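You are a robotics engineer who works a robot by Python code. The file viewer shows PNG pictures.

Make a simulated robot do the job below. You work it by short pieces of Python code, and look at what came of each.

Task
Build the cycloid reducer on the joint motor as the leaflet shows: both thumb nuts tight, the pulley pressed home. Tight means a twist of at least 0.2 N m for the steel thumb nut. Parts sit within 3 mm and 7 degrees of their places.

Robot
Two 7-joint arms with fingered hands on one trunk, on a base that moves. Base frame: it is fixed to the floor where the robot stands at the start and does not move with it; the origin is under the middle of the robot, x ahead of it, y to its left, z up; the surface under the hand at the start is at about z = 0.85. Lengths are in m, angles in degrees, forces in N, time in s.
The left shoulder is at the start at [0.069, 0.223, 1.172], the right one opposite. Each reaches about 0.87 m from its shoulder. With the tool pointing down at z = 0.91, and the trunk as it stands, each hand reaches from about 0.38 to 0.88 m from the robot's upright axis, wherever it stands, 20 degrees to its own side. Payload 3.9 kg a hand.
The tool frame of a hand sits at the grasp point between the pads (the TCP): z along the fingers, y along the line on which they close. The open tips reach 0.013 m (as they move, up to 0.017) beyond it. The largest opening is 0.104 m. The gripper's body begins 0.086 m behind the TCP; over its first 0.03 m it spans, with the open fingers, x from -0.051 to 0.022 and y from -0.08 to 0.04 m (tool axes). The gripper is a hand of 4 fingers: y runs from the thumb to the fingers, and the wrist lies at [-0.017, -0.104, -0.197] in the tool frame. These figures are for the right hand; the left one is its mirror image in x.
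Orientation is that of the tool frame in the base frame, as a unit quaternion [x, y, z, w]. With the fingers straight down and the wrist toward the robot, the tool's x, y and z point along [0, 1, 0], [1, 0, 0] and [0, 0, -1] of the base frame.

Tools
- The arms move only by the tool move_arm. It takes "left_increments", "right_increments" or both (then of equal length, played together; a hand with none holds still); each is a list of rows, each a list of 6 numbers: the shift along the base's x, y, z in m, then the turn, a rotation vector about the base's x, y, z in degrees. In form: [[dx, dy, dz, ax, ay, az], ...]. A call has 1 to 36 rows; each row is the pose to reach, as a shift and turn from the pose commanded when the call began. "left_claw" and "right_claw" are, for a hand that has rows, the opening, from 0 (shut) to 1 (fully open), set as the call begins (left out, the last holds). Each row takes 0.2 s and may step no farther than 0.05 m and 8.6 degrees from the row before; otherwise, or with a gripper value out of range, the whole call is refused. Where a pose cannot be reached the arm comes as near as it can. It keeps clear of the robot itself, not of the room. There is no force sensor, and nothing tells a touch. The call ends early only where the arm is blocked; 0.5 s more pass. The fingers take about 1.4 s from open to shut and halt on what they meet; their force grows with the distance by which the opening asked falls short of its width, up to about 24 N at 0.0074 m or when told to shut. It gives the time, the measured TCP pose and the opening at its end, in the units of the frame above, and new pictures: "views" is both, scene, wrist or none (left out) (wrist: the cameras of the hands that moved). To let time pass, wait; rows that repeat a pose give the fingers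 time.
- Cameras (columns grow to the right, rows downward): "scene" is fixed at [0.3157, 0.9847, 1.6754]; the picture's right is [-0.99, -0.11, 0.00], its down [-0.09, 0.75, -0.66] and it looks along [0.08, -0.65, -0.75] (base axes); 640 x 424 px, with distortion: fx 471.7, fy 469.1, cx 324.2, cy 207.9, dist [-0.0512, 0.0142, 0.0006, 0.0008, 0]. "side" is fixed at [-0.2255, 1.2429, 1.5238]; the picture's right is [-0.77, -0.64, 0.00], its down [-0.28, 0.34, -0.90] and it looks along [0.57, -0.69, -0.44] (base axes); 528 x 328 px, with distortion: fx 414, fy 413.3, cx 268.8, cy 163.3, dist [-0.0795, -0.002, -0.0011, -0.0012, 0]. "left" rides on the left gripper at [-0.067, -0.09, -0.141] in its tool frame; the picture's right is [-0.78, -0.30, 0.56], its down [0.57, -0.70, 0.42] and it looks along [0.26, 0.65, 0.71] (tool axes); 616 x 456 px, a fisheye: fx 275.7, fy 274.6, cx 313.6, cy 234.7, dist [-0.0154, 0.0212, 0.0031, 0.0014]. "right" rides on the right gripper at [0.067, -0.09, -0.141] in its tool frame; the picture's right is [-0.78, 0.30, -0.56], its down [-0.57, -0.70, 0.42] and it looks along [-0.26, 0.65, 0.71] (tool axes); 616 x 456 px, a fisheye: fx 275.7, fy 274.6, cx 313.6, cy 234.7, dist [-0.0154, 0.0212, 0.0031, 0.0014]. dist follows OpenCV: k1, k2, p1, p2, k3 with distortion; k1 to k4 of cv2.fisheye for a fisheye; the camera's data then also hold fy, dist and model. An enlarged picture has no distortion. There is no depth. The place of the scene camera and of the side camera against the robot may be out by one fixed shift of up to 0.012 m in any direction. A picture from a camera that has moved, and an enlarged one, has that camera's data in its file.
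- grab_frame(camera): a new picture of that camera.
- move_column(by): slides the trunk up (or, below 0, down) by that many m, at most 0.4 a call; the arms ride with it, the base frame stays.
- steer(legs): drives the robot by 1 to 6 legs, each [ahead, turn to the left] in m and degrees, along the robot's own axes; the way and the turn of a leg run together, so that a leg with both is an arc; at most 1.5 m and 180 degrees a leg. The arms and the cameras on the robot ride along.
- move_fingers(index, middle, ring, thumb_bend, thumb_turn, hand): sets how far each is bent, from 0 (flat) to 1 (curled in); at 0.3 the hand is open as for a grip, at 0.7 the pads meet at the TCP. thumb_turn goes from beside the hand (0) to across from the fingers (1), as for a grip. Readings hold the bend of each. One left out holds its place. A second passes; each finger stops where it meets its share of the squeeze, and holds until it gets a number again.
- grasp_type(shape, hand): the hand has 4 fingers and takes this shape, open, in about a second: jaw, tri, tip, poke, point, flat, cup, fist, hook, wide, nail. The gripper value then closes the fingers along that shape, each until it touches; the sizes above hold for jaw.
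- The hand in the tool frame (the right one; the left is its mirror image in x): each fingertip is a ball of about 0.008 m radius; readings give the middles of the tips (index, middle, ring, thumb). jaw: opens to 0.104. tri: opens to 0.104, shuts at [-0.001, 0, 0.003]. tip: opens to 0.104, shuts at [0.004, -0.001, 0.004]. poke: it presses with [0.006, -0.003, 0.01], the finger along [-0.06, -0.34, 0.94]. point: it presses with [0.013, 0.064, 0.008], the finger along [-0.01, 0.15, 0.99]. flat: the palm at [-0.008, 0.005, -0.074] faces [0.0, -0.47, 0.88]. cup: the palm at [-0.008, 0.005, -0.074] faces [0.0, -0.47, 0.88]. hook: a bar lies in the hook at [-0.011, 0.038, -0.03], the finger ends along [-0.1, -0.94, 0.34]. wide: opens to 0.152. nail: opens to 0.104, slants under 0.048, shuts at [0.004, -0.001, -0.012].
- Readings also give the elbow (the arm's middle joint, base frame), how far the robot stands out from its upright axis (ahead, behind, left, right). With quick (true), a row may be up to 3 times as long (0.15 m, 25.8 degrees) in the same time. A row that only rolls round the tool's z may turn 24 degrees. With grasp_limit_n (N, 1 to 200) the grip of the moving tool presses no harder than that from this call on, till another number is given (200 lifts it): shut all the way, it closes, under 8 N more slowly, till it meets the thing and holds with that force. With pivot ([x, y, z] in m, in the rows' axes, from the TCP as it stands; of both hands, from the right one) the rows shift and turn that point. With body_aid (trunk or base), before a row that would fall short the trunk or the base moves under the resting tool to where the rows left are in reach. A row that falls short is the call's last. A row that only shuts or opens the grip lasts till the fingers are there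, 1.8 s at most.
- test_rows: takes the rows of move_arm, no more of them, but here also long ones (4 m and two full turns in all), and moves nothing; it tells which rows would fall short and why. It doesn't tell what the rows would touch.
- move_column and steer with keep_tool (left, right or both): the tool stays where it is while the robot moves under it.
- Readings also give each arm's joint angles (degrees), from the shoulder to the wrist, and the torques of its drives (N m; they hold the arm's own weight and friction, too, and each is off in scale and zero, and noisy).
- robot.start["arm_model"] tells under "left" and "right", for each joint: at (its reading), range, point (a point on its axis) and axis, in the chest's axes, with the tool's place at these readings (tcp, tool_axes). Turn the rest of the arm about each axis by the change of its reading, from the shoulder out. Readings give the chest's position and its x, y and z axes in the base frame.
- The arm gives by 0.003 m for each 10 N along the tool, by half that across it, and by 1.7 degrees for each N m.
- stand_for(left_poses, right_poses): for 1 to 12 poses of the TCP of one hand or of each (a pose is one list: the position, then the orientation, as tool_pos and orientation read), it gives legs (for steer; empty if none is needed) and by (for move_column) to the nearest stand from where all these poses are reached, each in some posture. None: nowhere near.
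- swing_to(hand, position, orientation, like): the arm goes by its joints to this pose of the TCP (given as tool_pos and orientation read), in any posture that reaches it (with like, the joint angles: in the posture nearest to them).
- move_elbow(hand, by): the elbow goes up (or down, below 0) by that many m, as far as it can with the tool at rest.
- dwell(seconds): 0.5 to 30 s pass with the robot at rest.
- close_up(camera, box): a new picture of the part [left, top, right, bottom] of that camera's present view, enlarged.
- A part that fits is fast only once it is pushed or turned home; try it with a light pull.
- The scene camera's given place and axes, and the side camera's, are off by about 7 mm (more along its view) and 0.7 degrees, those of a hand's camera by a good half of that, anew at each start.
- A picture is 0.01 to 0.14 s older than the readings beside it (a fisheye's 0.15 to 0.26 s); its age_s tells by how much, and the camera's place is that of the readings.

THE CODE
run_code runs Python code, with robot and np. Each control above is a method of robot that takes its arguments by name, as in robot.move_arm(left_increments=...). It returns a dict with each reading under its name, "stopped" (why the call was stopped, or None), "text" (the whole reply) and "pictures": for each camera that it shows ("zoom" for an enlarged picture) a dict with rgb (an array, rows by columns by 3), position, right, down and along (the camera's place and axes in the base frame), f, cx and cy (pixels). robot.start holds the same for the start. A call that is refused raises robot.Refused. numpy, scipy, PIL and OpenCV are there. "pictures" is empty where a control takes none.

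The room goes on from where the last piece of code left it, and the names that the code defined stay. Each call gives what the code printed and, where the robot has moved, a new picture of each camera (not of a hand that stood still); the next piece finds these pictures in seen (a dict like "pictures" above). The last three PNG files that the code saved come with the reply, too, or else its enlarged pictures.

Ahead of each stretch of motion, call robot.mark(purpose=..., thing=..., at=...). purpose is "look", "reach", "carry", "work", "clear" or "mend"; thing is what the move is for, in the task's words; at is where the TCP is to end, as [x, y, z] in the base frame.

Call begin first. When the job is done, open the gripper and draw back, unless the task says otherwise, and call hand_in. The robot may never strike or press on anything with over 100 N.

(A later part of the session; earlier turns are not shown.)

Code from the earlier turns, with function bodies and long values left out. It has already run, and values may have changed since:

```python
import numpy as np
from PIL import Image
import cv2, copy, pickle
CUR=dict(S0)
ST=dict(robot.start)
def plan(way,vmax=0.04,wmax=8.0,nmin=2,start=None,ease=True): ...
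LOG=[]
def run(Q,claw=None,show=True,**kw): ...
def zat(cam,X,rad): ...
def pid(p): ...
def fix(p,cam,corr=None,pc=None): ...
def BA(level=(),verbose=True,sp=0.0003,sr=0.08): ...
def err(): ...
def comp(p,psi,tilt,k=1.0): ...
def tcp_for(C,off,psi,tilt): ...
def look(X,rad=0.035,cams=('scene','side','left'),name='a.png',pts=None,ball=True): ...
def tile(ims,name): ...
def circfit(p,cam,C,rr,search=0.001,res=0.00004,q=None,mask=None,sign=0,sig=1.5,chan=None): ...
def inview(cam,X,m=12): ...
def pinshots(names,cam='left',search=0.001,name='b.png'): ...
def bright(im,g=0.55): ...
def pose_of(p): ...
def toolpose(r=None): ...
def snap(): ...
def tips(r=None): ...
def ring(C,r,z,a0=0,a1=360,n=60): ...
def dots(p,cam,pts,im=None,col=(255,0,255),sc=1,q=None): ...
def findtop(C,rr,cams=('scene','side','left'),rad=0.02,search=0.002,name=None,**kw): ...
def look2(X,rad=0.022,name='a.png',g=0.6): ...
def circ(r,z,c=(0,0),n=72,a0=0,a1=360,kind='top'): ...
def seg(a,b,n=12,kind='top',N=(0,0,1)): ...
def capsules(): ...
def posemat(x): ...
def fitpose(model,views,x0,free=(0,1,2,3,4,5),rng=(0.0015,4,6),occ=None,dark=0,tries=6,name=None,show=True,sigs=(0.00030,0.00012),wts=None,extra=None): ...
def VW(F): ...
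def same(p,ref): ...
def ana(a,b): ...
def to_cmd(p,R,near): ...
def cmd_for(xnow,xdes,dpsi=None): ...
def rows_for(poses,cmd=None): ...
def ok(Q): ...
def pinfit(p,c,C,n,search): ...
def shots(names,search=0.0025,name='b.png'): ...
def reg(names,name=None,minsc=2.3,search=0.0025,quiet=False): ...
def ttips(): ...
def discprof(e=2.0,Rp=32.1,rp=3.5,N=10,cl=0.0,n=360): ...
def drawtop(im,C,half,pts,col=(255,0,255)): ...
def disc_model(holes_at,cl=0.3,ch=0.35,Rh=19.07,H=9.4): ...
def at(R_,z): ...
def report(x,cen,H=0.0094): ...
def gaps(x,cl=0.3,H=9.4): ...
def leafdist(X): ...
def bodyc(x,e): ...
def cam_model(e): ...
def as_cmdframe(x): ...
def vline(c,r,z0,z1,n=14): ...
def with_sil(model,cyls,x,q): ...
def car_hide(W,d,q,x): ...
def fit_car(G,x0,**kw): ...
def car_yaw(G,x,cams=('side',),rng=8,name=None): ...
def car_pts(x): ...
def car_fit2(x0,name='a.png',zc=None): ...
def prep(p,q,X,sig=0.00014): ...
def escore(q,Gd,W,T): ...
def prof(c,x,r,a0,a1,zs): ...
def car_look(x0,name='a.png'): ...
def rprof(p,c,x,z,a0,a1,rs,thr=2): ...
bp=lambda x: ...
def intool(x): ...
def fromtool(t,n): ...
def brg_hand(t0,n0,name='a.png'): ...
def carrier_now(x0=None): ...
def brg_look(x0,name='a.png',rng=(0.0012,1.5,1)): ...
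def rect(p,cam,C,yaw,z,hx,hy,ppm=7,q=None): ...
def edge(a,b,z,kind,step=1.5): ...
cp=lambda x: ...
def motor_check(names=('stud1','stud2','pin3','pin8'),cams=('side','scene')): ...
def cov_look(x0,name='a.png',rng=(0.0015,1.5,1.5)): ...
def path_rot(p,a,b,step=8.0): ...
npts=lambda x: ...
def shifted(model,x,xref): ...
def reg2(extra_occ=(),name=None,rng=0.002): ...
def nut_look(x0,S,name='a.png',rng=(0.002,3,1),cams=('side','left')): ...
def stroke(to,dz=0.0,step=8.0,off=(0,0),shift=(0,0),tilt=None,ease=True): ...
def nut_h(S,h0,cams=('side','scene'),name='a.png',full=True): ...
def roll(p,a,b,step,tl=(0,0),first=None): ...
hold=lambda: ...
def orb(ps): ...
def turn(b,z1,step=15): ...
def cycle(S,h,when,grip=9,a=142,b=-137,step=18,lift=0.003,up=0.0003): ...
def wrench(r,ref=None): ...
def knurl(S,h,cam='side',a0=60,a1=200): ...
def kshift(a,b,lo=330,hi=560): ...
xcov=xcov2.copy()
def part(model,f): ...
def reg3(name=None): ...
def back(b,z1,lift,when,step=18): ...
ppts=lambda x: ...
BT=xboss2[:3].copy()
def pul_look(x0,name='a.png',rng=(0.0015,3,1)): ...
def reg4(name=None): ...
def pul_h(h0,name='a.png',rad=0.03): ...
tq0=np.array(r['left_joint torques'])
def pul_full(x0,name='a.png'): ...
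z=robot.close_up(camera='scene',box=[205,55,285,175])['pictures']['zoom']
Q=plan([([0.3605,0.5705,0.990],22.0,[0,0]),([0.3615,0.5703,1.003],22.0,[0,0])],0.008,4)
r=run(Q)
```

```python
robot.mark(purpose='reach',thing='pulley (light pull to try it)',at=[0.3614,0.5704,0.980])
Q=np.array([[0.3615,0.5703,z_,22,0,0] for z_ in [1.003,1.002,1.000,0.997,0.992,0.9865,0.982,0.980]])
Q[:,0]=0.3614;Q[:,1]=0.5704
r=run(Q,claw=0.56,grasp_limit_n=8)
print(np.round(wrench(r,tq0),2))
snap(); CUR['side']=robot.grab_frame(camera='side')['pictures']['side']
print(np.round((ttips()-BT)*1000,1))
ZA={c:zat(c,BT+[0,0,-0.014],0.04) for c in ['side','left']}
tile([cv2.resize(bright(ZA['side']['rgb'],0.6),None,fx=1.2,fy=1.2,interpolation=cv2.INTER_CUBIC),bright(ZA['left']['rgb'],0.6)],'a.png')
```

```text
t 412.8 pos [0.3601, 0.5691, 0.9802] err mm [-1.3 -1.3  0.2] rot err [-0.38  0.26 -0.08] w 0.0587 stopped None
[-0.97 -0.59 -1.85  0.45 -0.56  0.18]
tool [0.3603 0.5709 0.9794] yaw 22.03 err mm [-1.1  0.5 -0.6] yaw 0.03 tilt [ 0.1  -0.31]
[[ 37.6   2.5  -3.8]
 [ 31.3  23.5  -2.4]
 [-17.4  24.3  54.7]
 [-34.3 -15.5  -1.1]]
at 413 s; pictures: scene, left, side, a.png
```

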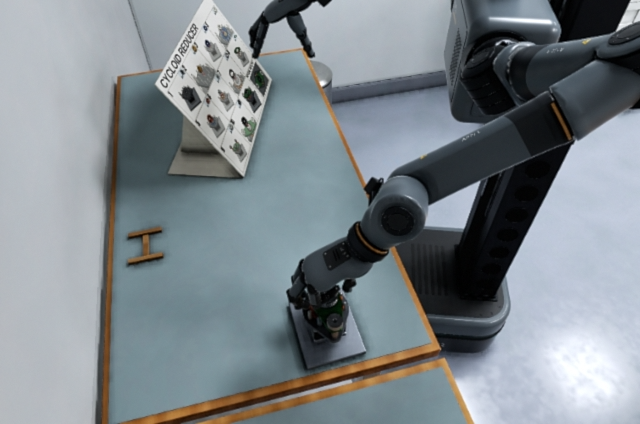

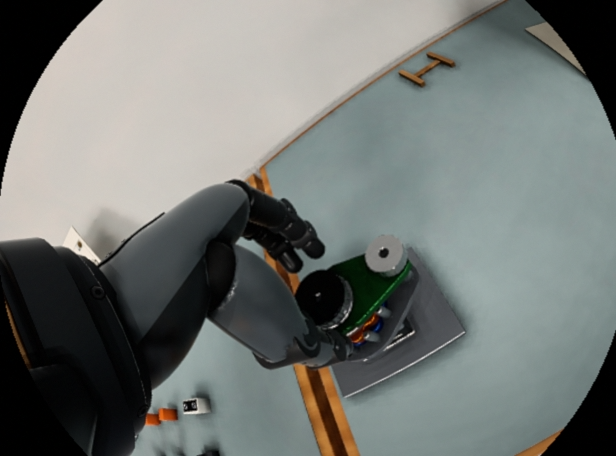

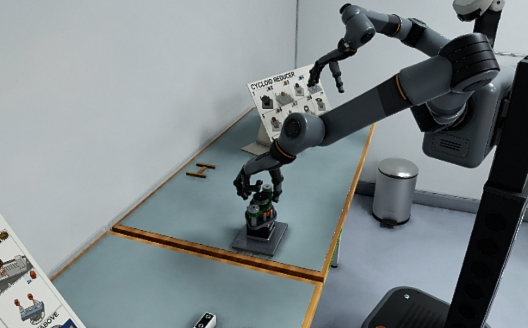

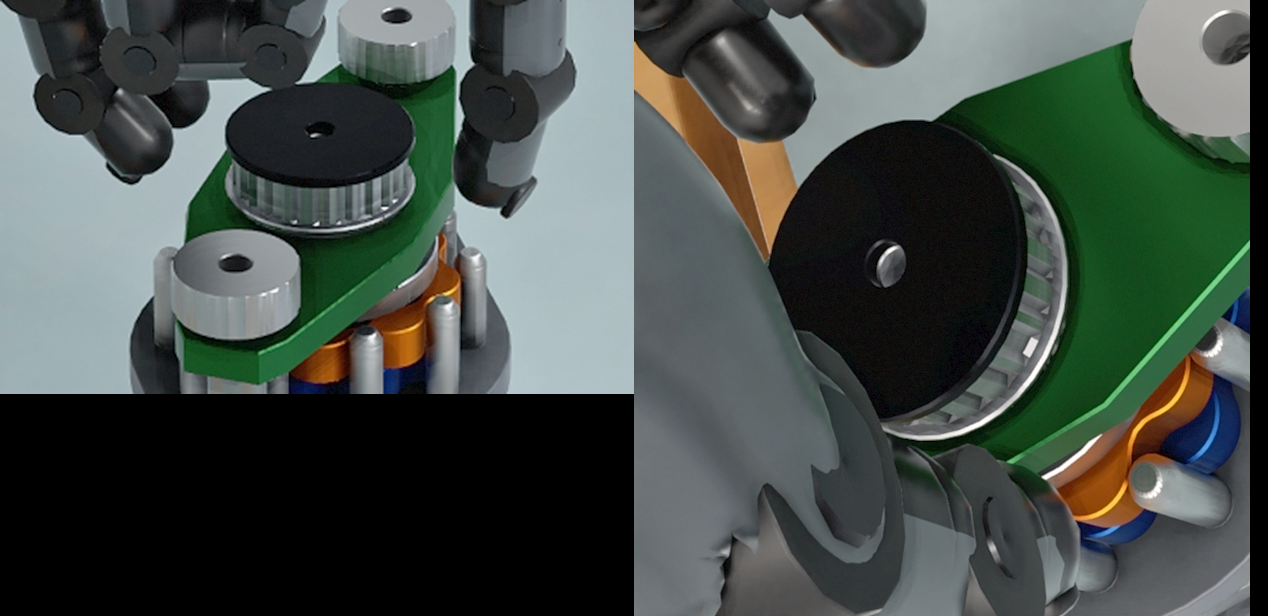

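```python
robot.mark(purpose='work',thing='pulley (light pull to try it)',at=[0.3614,0.5704,0.983])
r=run(hold(),claw=0.0,grasp_limit_n=9)
print(np.round(wrench(r,tq0),2))
snap(); CUR['side']=robot.grab_frame(camera='side')['pictures']['side']
print(np.round((ttips()-BT)*1000,1))
tqg=np.array(r['left_joint torques'])
ZB_={c:zat(c,BT+[0,0,-0.014],0.04) for c in ['side','left']}
CARV=BT+[-0.022,0.01,-0.026]
ZB2=zat('side',CARV,0.022)
tile([cv2.resize(bright(ZB_['side']['rgb'],0.6),None,fx=1.2,fy=1.2,interpolation=cv2.INTER_CUBIC),bright(ZB_['left']['rgb'],0.6)],'a.png')
```

```text
t 414.3 pos [0.3591, 0.569, 0.9793] err mm [-2.3 -1.4 -0.7] rot err [-0.38  0.26 -0.24] w 0.0311 stopped None
[-2.83 -2.58 -1.34  1.24 -0.98  0.68]
tool [0.361  0.5698 0.9787] yaw 21.89 err mm [-0.4 -0.6 -1.3] yaw -0.11 tilt [ 0.1 -0.3]
[[ 23.6  -2.6  -3.3]
 [ 17.3  17.2  -3.7]
 [-16.4  22.9  57. ]
 [-24.5 -12.8  -2.3]]
at 414 s; pictures: scene, left, side, a.png
```

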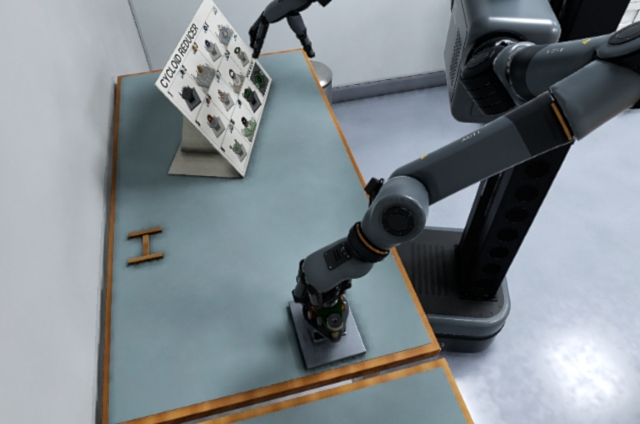

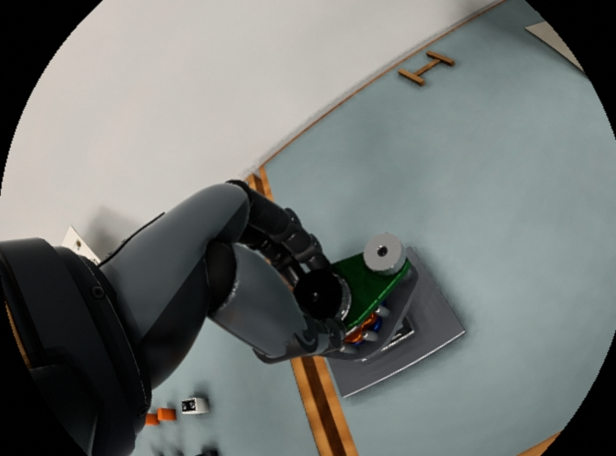

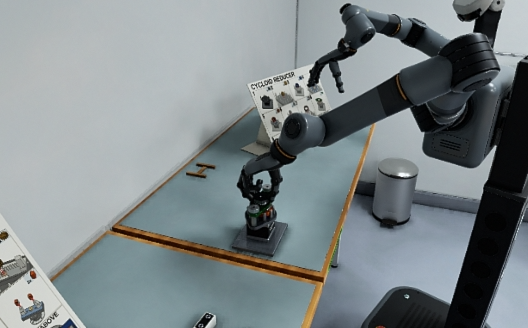

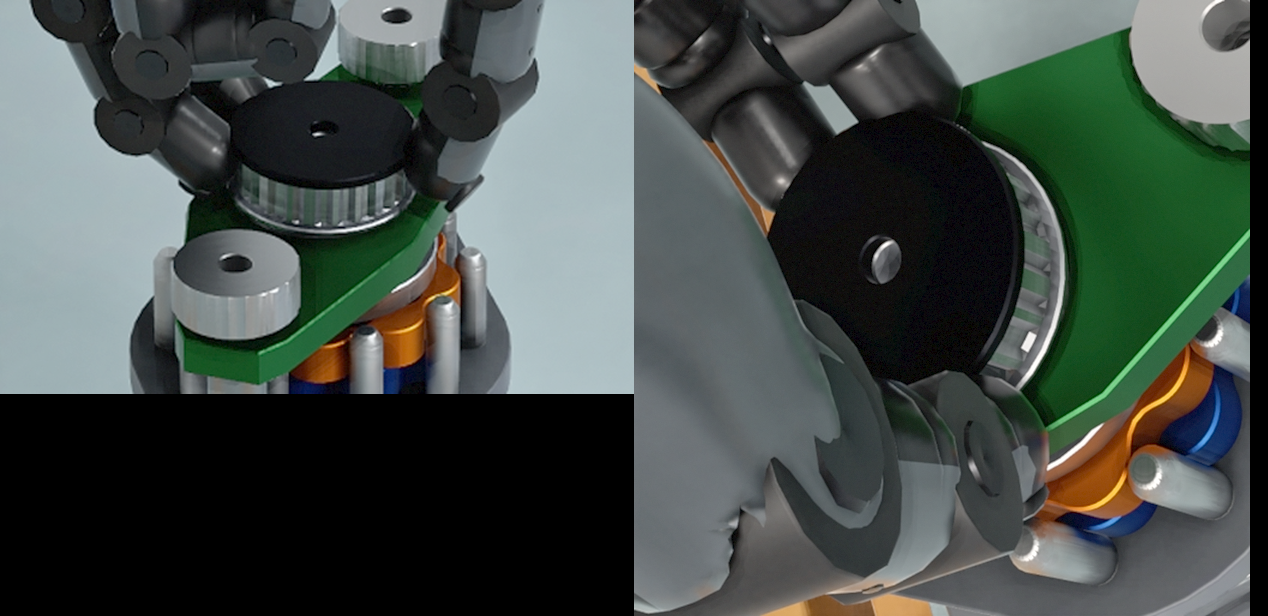

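```python
Q=np.array([[0.3614,0.5704,z_,22,0,0] for z_ in [0.9815,0.983]])
r=run(Q)
print(np.round(wrench(r,tqg),2))
snap(); CUR['side']=robot.grab_frame(camera='side')['pictures']['side']
ZC_={c:zat(c,BT+[0,0,-0.014],0.04) for c in ['side','left']}
ZC2=zat('side',CARV,0.022)
tile([cv2.resize(bright(ZC_['side']['rgb'],0.6),None,fx=1.2,fy=1.2,interpolation=cv2.INTER_CUBIC),bright(ZC_['left']['rgb'],0.6)],'a.png')
tile([bright(ZB2['rgb'],0.6),bright(ZC2['rgb'],0.6)],'b.png')
print(pul_h(5,'c.png'))
```

```text
t 415.6 pos [0.3602, 0.5683, 0.9819] err mm [-1.2 -2.1 -1.1] rot err [-0.47  0.32 -0.24] w 0.029 stopped None
[ 3.16  4.91  7.25 -2.42  1.61 -1.36]
tool [0.3604 0.5703 0.9815] yaw 21.91 err mm [-1.  -0.1 -1.5] yaw -0.09 tilt [ 0.21 -0.27]
pulley top over boss 5.37, tilt [-1.4  0.6] gap to cover 3.86
5.369477806747902
at 416 s; pictures: scene, side, a.png, b.png, c.png
```

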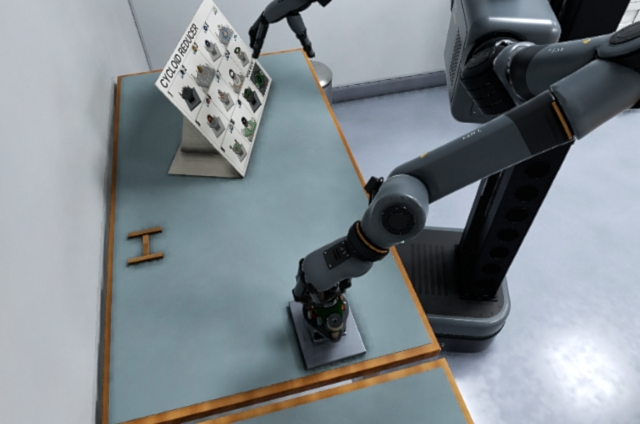

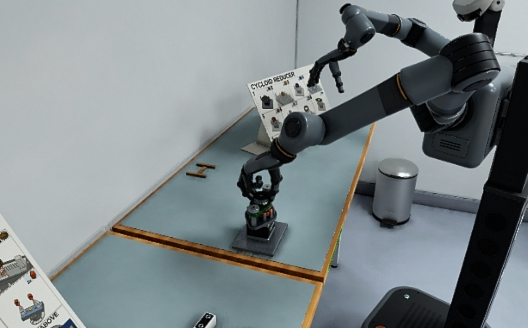

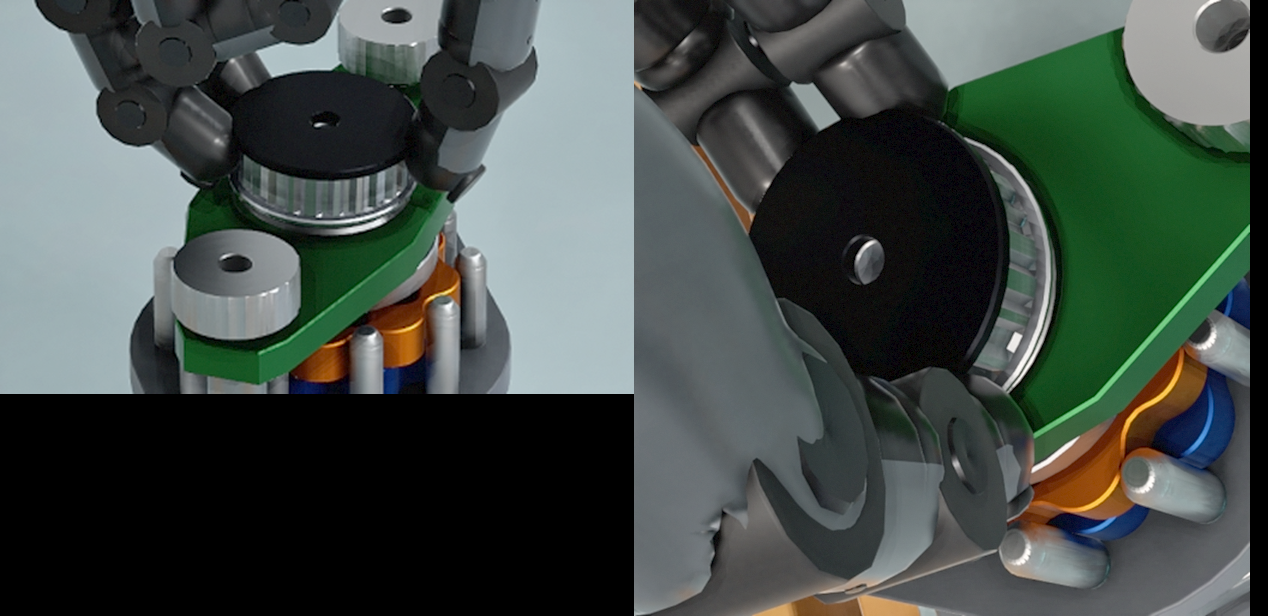

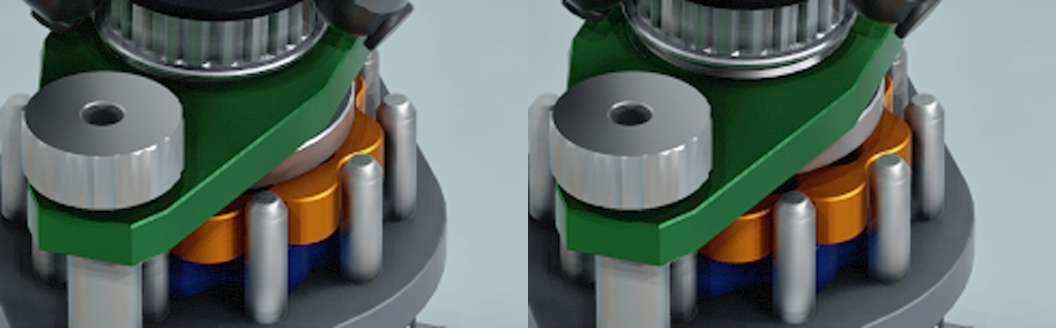

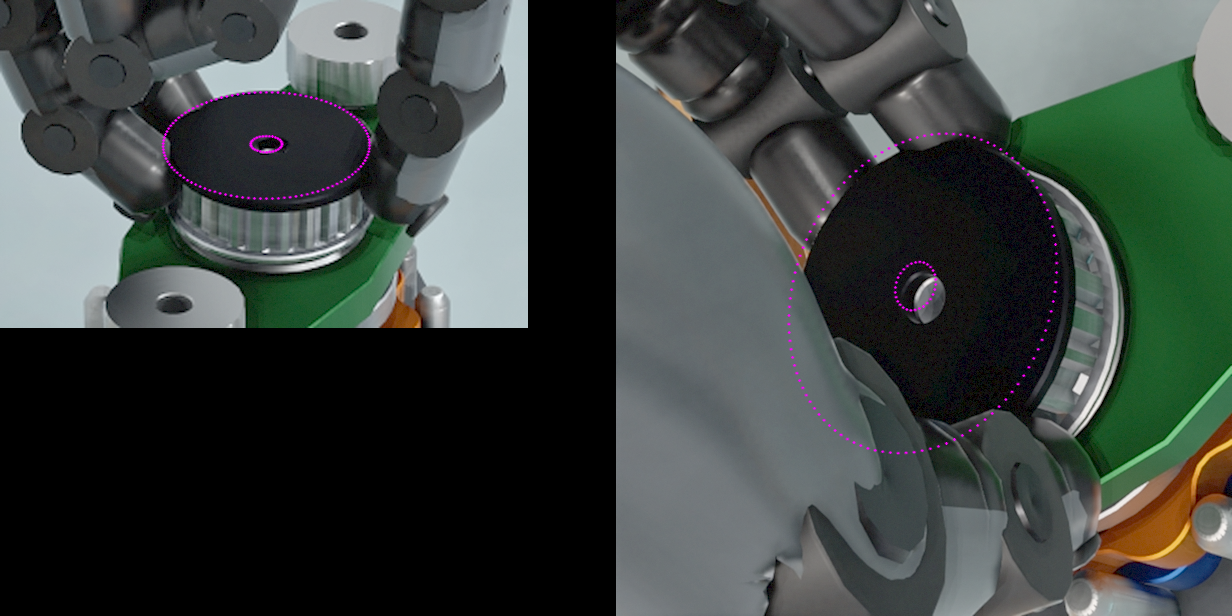

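```python
robot.mark(purpose='work',thing='pulley (light pull to try it)',at=[0.3614,0.5704,0.9855])
Q=np.array([[0.3614,0.5704,z_,22,0,0] for z_ in [0.9845,0.9857]])
r=run(Q)
print(np.round(wrench(r,tqg),2))
snap(); CUR['side']=robot.grab_frame(camera='side')['pictures']['side']
ZD_={c:zat(c,BT+[0,0,-0.014],0.04) for c in ['side','left']}
ZD2=zat('side',CARV,0.022)
tile([cv2.resize(bright(ZD_['side']['rgb'],0.6),None,fx=1.2,fy=1.2,interpolation=cv2.INTER_CUBIC),bright(ZD_['left']['rgb'],0.6)],'a.png')
tile([bright(ZB2['rgb'],0.6),bright(ZC2['rgb'],0.6),bright(ZD2['rgb'],0.6)],'b.png')
print(pul_h(6,'c.png'))
```

```text
t 416.5 pos [0.3611, 0.5701, 0.9834] err mm [-0.3 -0.3 -2.3] rot err [-0.47  0.32 -0.24] w 0.0291 stopped None
[ 4.77  7.54  8.64 -3.02  1.86 -1.76]
tool [0.3609 0.5714 0.9837] yaw 21.83 err mm [-0.5  1.  -2. ] yaw -0.16 tilt [ 0.31 -0.23]
pulley top over boss 6.39, tilt [ 0.2 -0.1] gap to cover 4.88
6.389460414589432
at 416 s; pictures: scene, side, a.png, b.png, c.png
```

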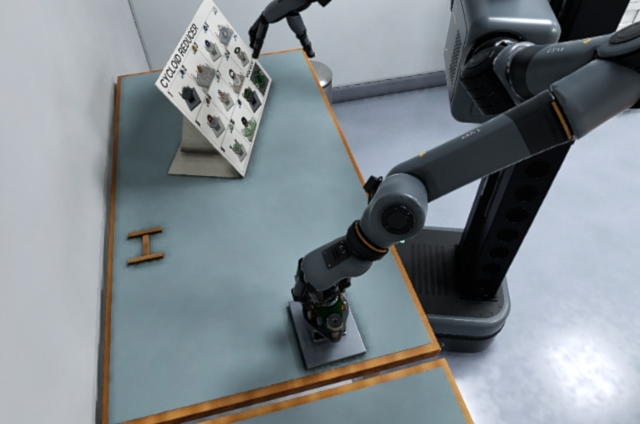

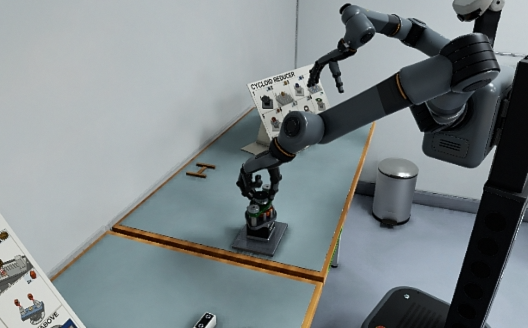

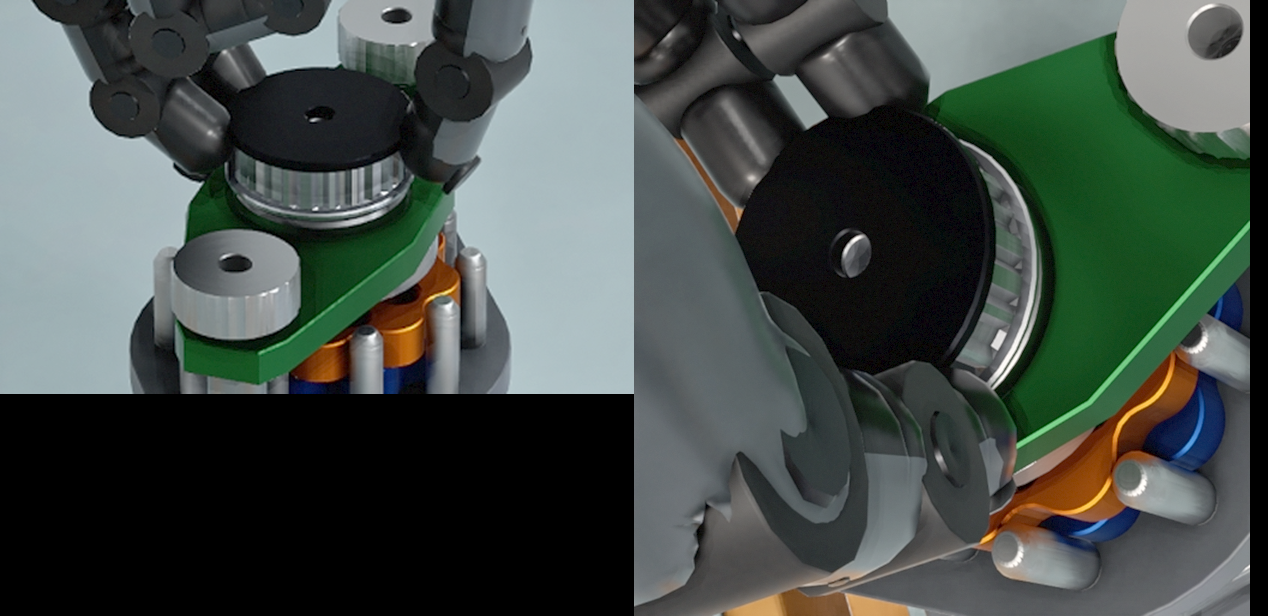

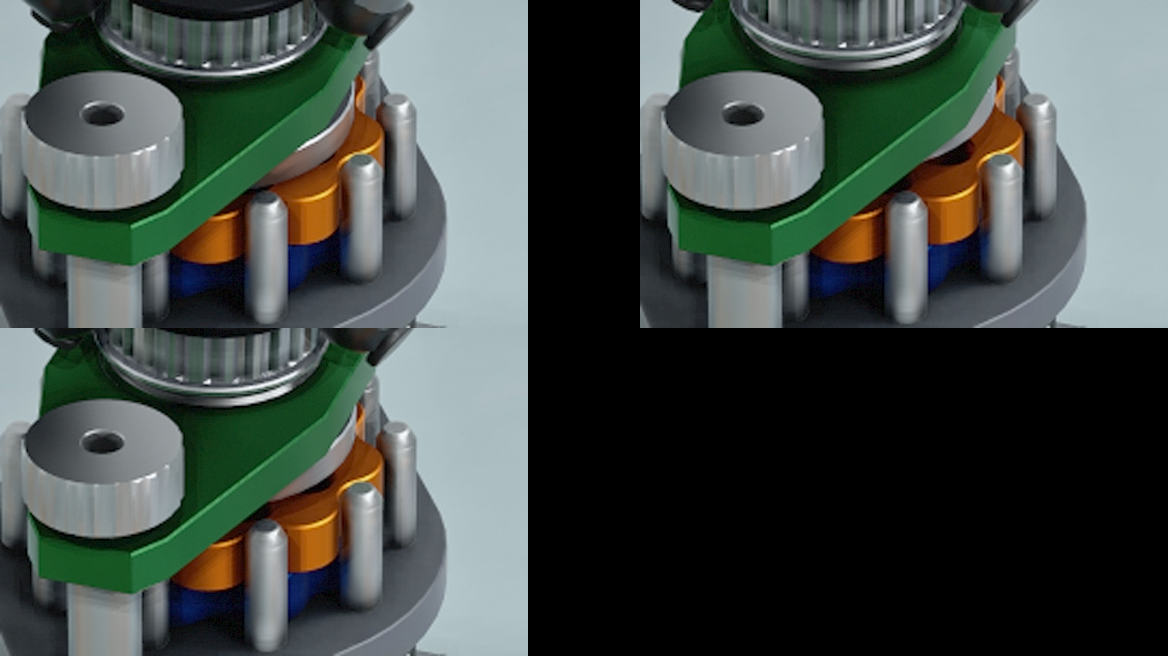

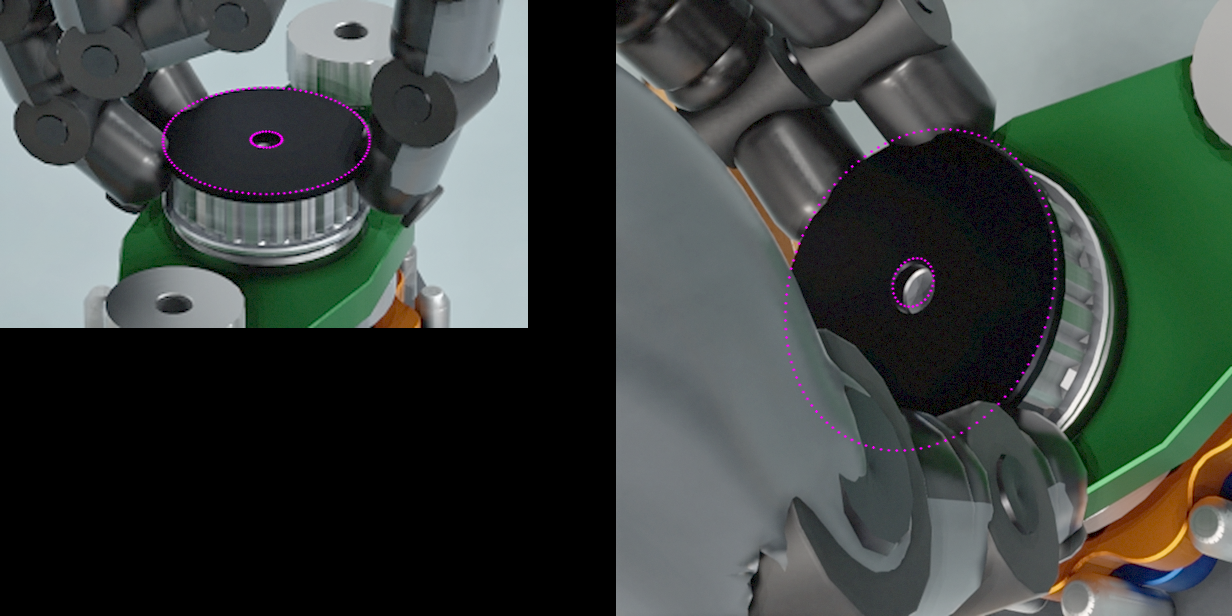

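```python
robot.mark(purpose='carry',thing='pulley (back down on its seat)',at=[0.3614,0.5704,0.979])
Q=np.array([[0.3617,0.5702,z_,22,0,0] for z_ in [0.9835,0.981,0.979]])
r=run(Q)
print(np.round(wrench(r,tqg),2))
snap(); CUR['side']=robot.grab_frame(camera='side')['pictures']['side']
ZE_={c:zat(c,BT+[0,0,-0.014],0.04) for c in ['side','left']}
ZE2=zat('side',CARV,0.022)
tile([cv2.resize(bright(ZE_['side']['rgb'],0.6),None,fx=1.2,fy=1.2,interpolation=cv2.INTER_CUBIC),bright(ZE_['left']['rgb'],0.6)],'a.png')
tile([bright(ZB2['rgb'],0.6),bright(ZE2['rgb'],0.6)],'b.png')
print(pul_h(2.5,'c.png'))
```

```text
t 417.3 pos [0.3614, 0.5712, 0.9781] err mm [-0.3  1.  -0.9] rot err [-0.44  0.16 -0.14] w 0.0283 stopped None
[ 2.16  1.85  1.54 -1.08  0.51 -0.6 ]
tool [0.3608 0.5707 0.9782] yaw 21.93 err mm [-0.9  0.5 -0.8] yaw -0.07 tilt [ 0.16 -0.15]
pulley top over boss 4.96, tilt [-1.5  1.4] gap to cover 3.45
4.964720752796081
at 417 s; pictures: scene, left, side, a.png, b.png, c.png
```

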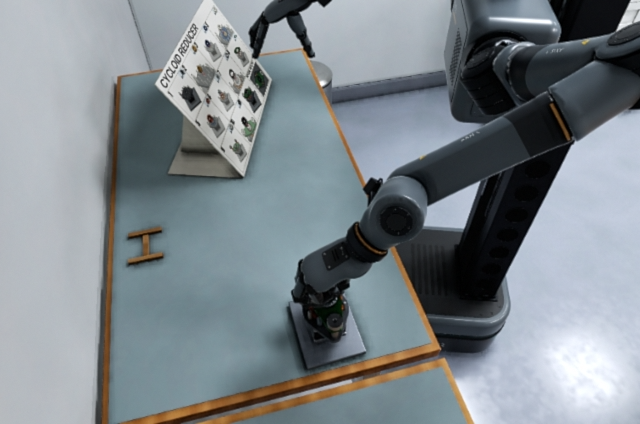

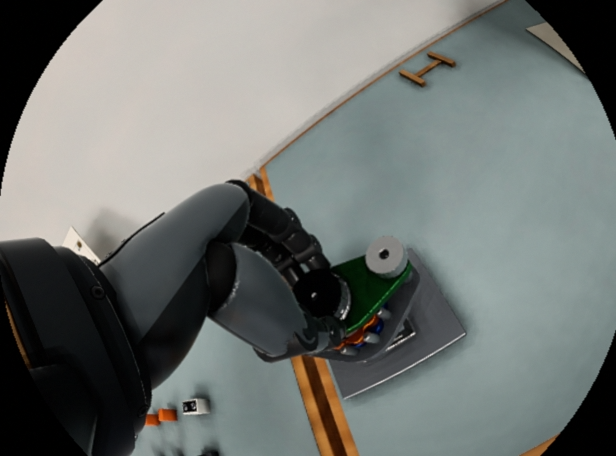

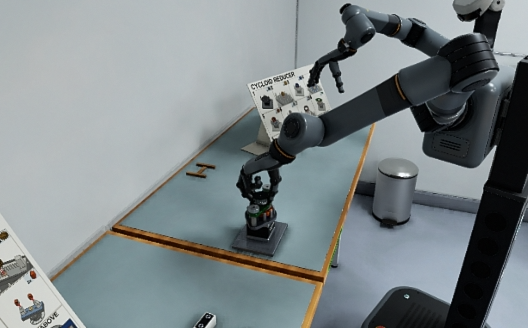

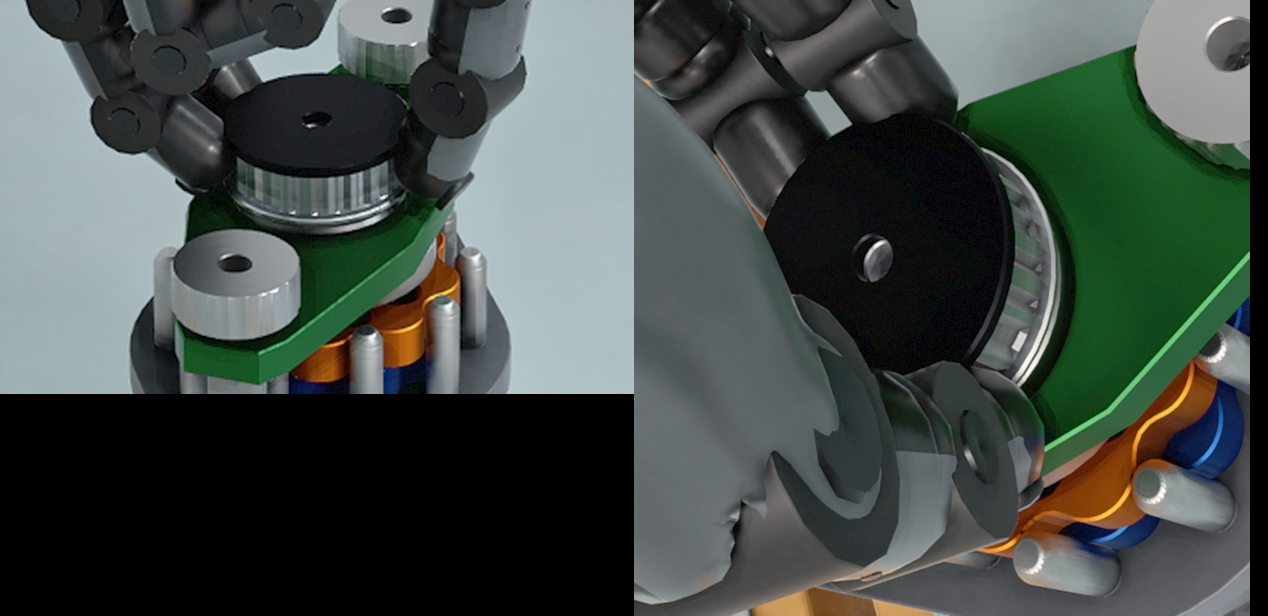

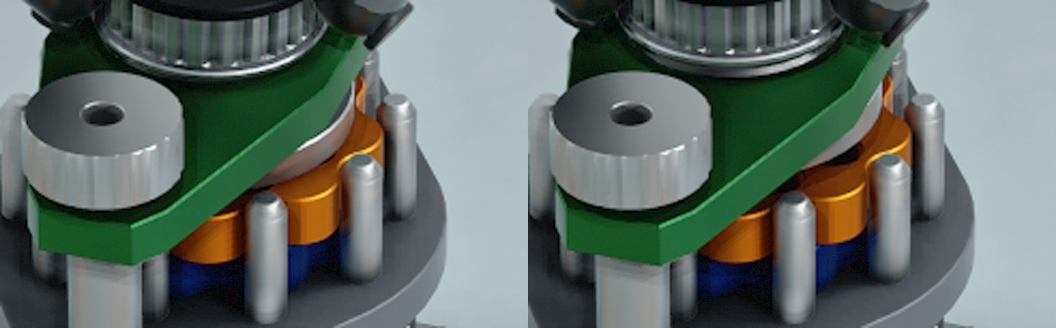

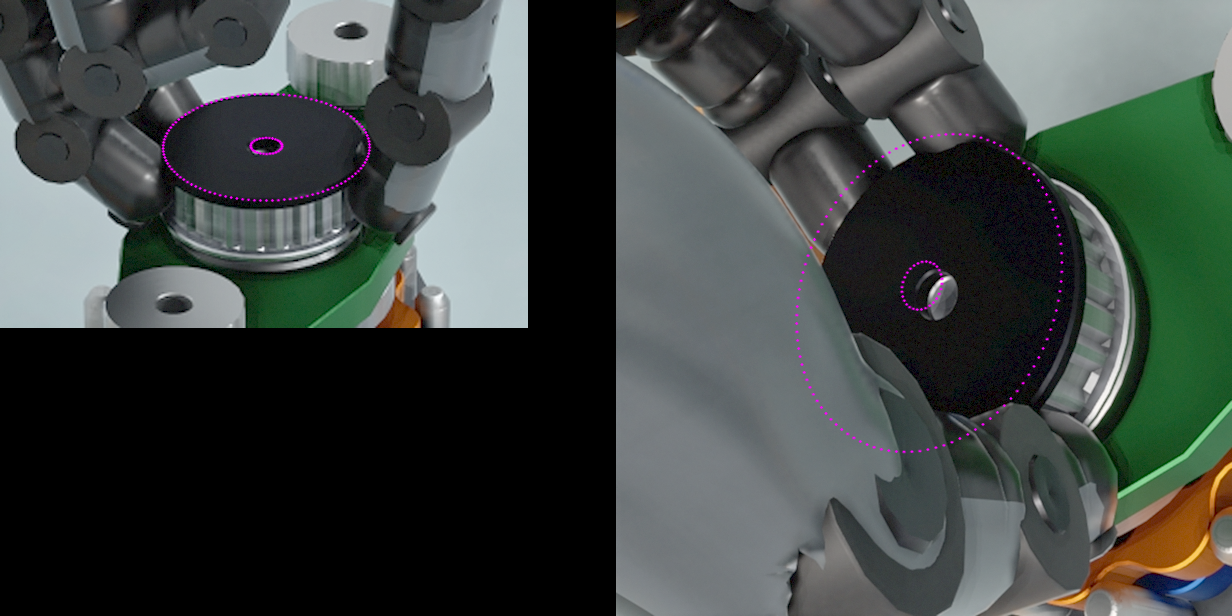

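```python
robot.mark(purpose='clear',thing='pulley',at=[0.3617,0.5702,0.979])
r=run(hold(),claw=0.54)
snap(); CUR['side']=robot.grab_frame(camera='side')['pictures']['side']
ZF_={c:zat(c,BT+[0,0,-0.014],0.04) for c in ['side','left']}
ZF2=zat('side',CARV,0.022)
tile([cv2.resize(bright(ZF_['side']['rgb'],0.6),None,fx=1.2,fy=1.2,interpolation=cv2.INTER_CUBIC),bright(ZF_['left']['rgb'],0.6)],'a.png')
tile([bright(ZB2['rgb'],0.6),bright(ZF2['rgb'],0.6)],'b.png')
reg4()
print(pul_h(2.5,'c.png'))
```

```text
t 419.3 pos [0.3601, 0.5704, 0.9783] err mm [-1.6  0.2 -0.7] rot err [-0.44  0.16 -0.14] w 0.0568 stopped None
tool [0.3615 0.5712 0.9777] yaw 21.87 err mm [-0.2  1.  -1.3] yaw -0.13 tilt [ 0.05 -0.31]
reg4 [-0.44  0.74  3.36]
pulley top over boss 2.84, tilt [-0.2  0. ] gap to cover 1.32
2.8351446804696367
at 419 s; pictures: scene, left, side, a.png, b.png, c.png
```

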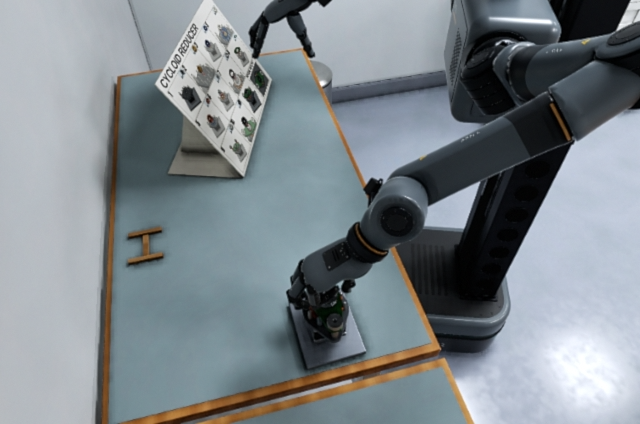

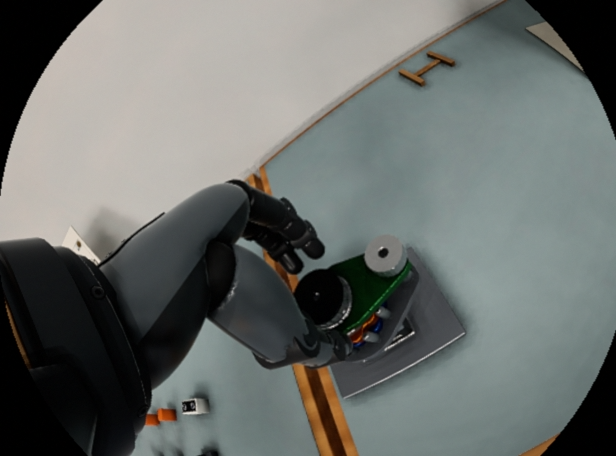

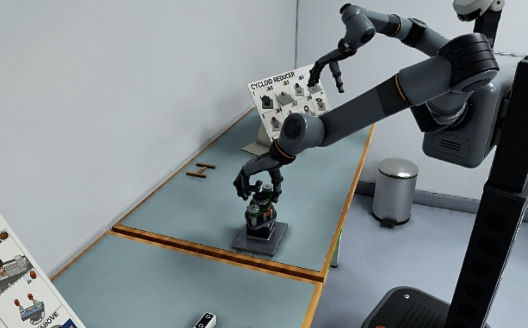

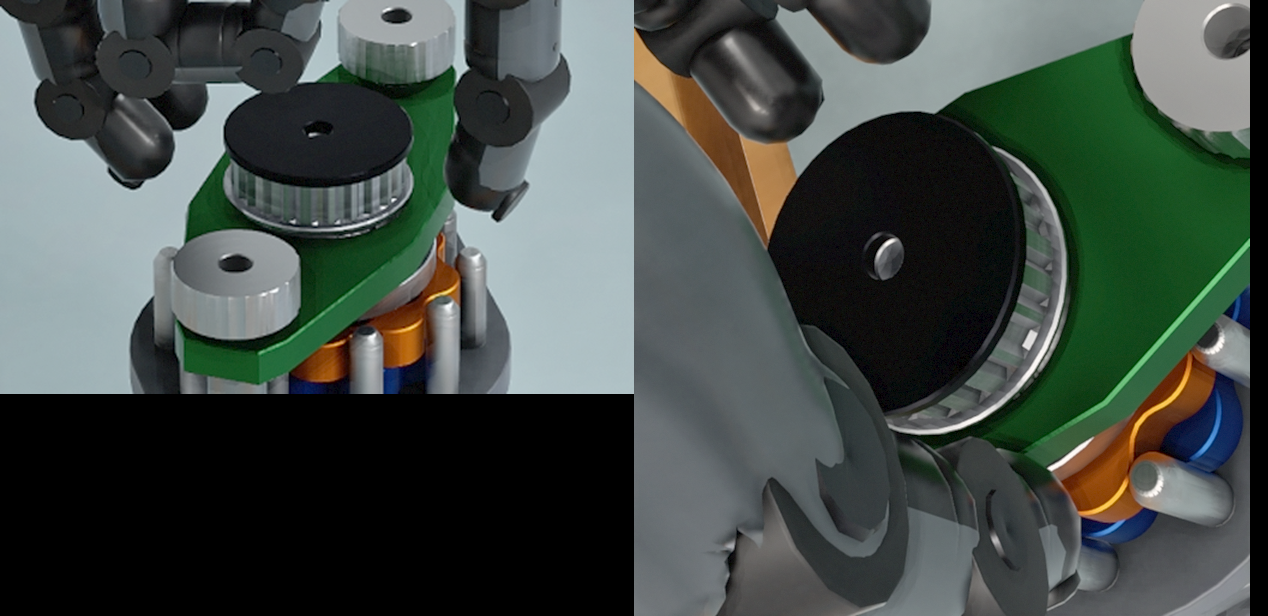

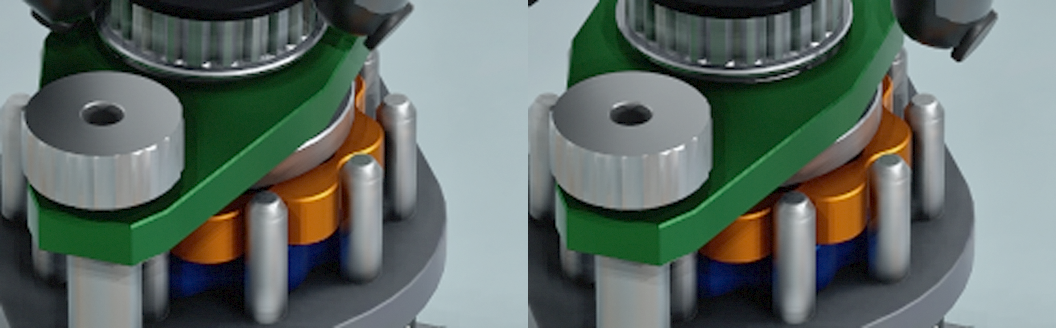

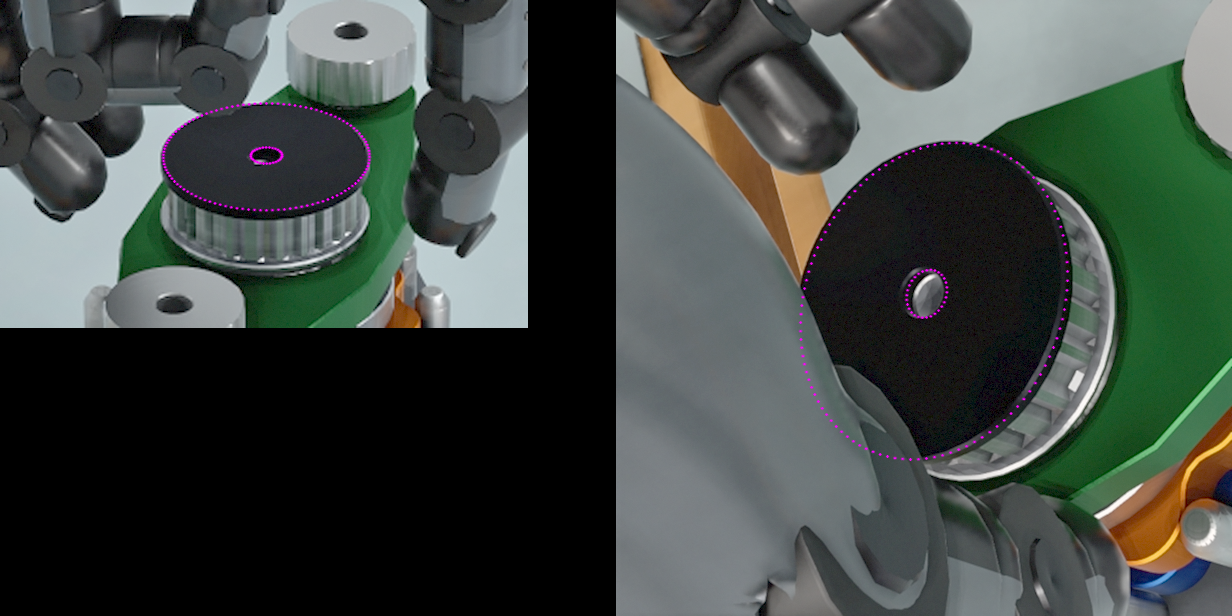

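```python
def cropz(Z,box,s=4):
    im=bright(Z['rgb'],0.6)[box[1]:box[3],box[0]:box[2]]
    return cv2.resize(im,None,fx=s,fy=s,interpolation=cv2.INTER_CUBIC)
print(ZA['side']['rgb'].shape)
bx=[180,120,400,290]
a=cropz(ZA['side'],bx,3); b=cropz(ZF_['side'],bx,3)
Image.fromarray(np.concatenate([a,b],1)).save('a.png')
# sub-pixel shifts of patches
def shift(A,B,box):
    ga=cv2.cvtColor(A,cv2.COLOR_RGB2GRAY).astype(np.float32); gb=cv2.cvtColor(B,cv2.COLOR_RGB2GRAY).astype(np.float32)
    t=ga[box[1]:box[3],box[0]:box[2]]; s=gb[box[1]-8:box[3]+8,box[0]-8:box[2]+8]
    t=cv2.resize(t,None,fx=5,fy=5,interpolation=cv2.INTER_CUBIC); s=cv2.resize(s,None,fx=5,fy=5,interpolation=cv2.INTER_CUBIC)
    m=cv2.matchTemplate(s,t,cv2.TM_CCOEFF_NORMED); _,v,_,l=cv2.minMaxLoc(m); return (np.array(l)-40)/5,round(v,3)
A,B=ZA['side']['rgb'],ZF_['side']['rgb']
print('pulley',shift(A,B,[195,135,340,180]),'nut',shift(A,B,[145,195,250,280]),'px/mm',328/80)
x=pul_full(np.r_[BT+[0,0,0.0026],0,0,0],'b.png')
```

```text
(328, 528, 3)
pulley (array([-1.2, -0.6]), 0.982) nut (array([0., 0.]), 0.999) px/mm 4.1
top [0.12 0.36 2.94] tilt [ 0.4 -0.6] low side -150 bottom [  0.27   0.45 -11.06]
at 419 s; pictures: a.png, b.png
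```

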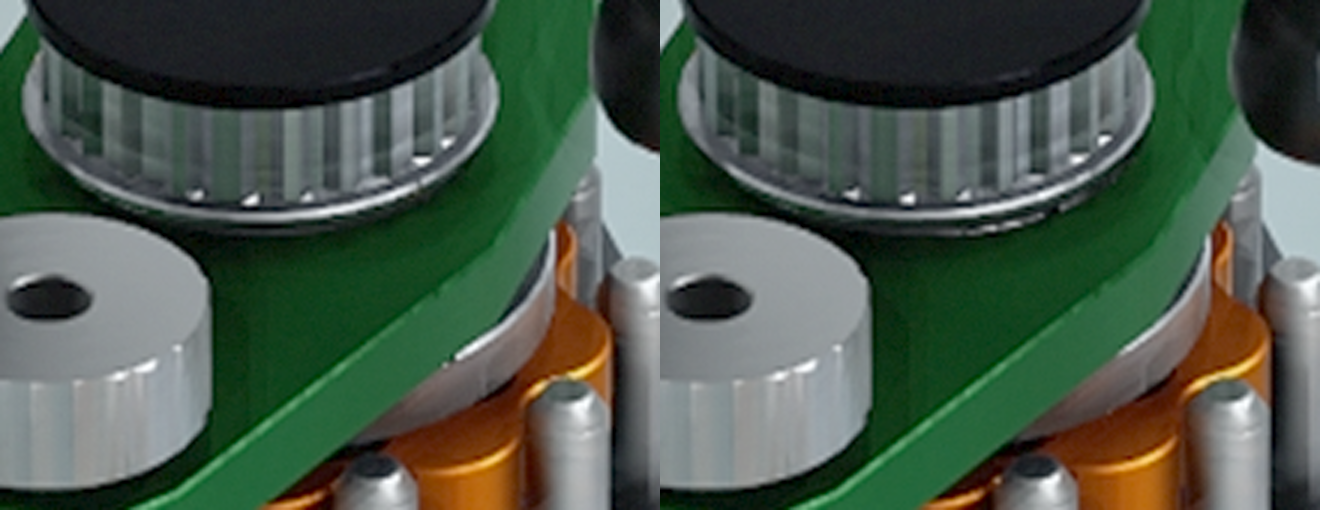

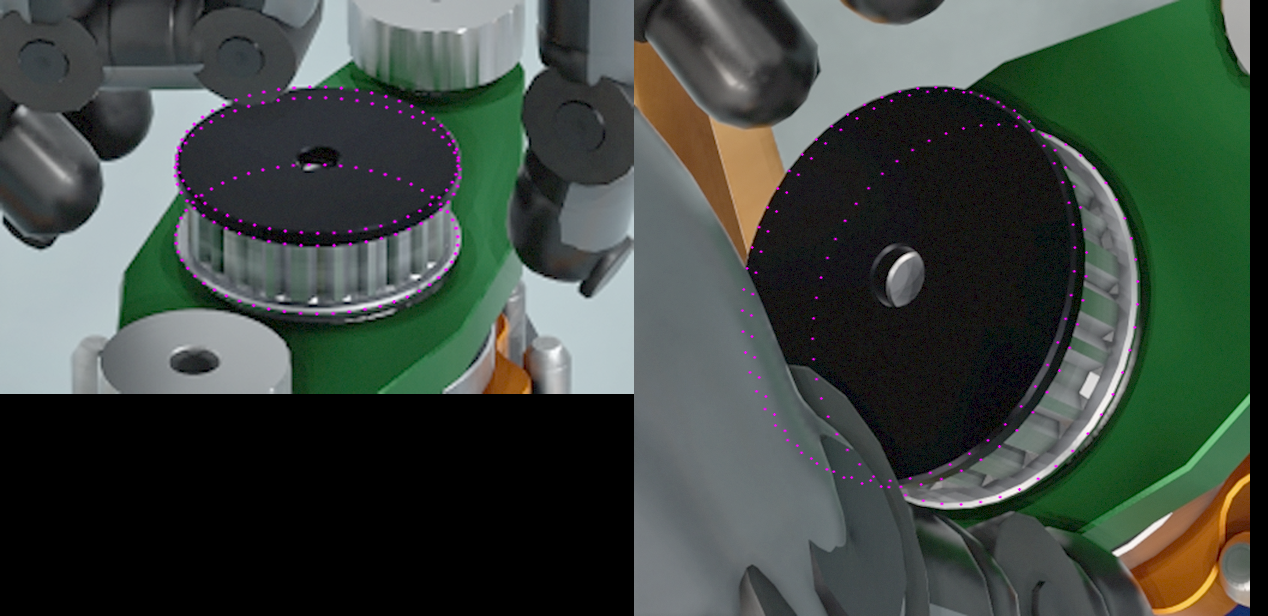

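```python
Q=plan([([0.3617,0.5702,1.02],22.0,[0,0]),([0.385,0.53,1.11],15.0,[0,0])],0.025,6)
print(len(Q),ok(Q))
robot.mark(purpose='clear',thing='cycloid reducer',at=[0.385,0.53,1.11])
r=run(Q,claw=1.0,grasp_limit_n=200)
snap()
for c in ['scene','side']: CUR[c]=robot.grab_frame(camera=c)['pictures'][c]
G={c:zat(c,BT+[0,0,-0.022],0.068) for c in ['side','scene','left']}
tile([cv2.resize(bright(G['side']['rgb'],0.7),None,fx=1.2,fy=1.2,interpolation=cv2.INTER_CUBIC),bright(G['scene']['rgb'],0.7)],'a.png')
tile([bright(G['left']['rgb'],0.7),dots(G['side'],'side',cp(xcov),im=bright(G['side']['rgb'],0.7))],'b.png')
print(pul_h(2.6,'c.png'))
```

```text
8 rows: left hand would fall short: row 3, 4, 5, 6 (row 3: joint 2 at its end (1 is at the shoulder); short by 0.012 m and 0.0 degrees; another posture of the arm reaches the last pose; with body_aid the robot looks for a place from which the rows are in reach)
8 False
t 420.6 pos [0.3636, 0.5693, 1.0164] err mm [-21.4  39.3 -93.6] rot err [-0.27  0.21  6.35] w 0.1031 stopped None
tool [0.3636 0.569  1.0181] yaw 21.37 err mm [-21.4  39.  -91.9] yaw 6.37 tilt [ 0.04 -0.23]
pulley top over boss 2.79, tilt [-0.1 -0.1] gap to cover 1.28
2.7914472550145675
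at 421 s; pictures: scene, left, side, a.png, b.png, c.png
```

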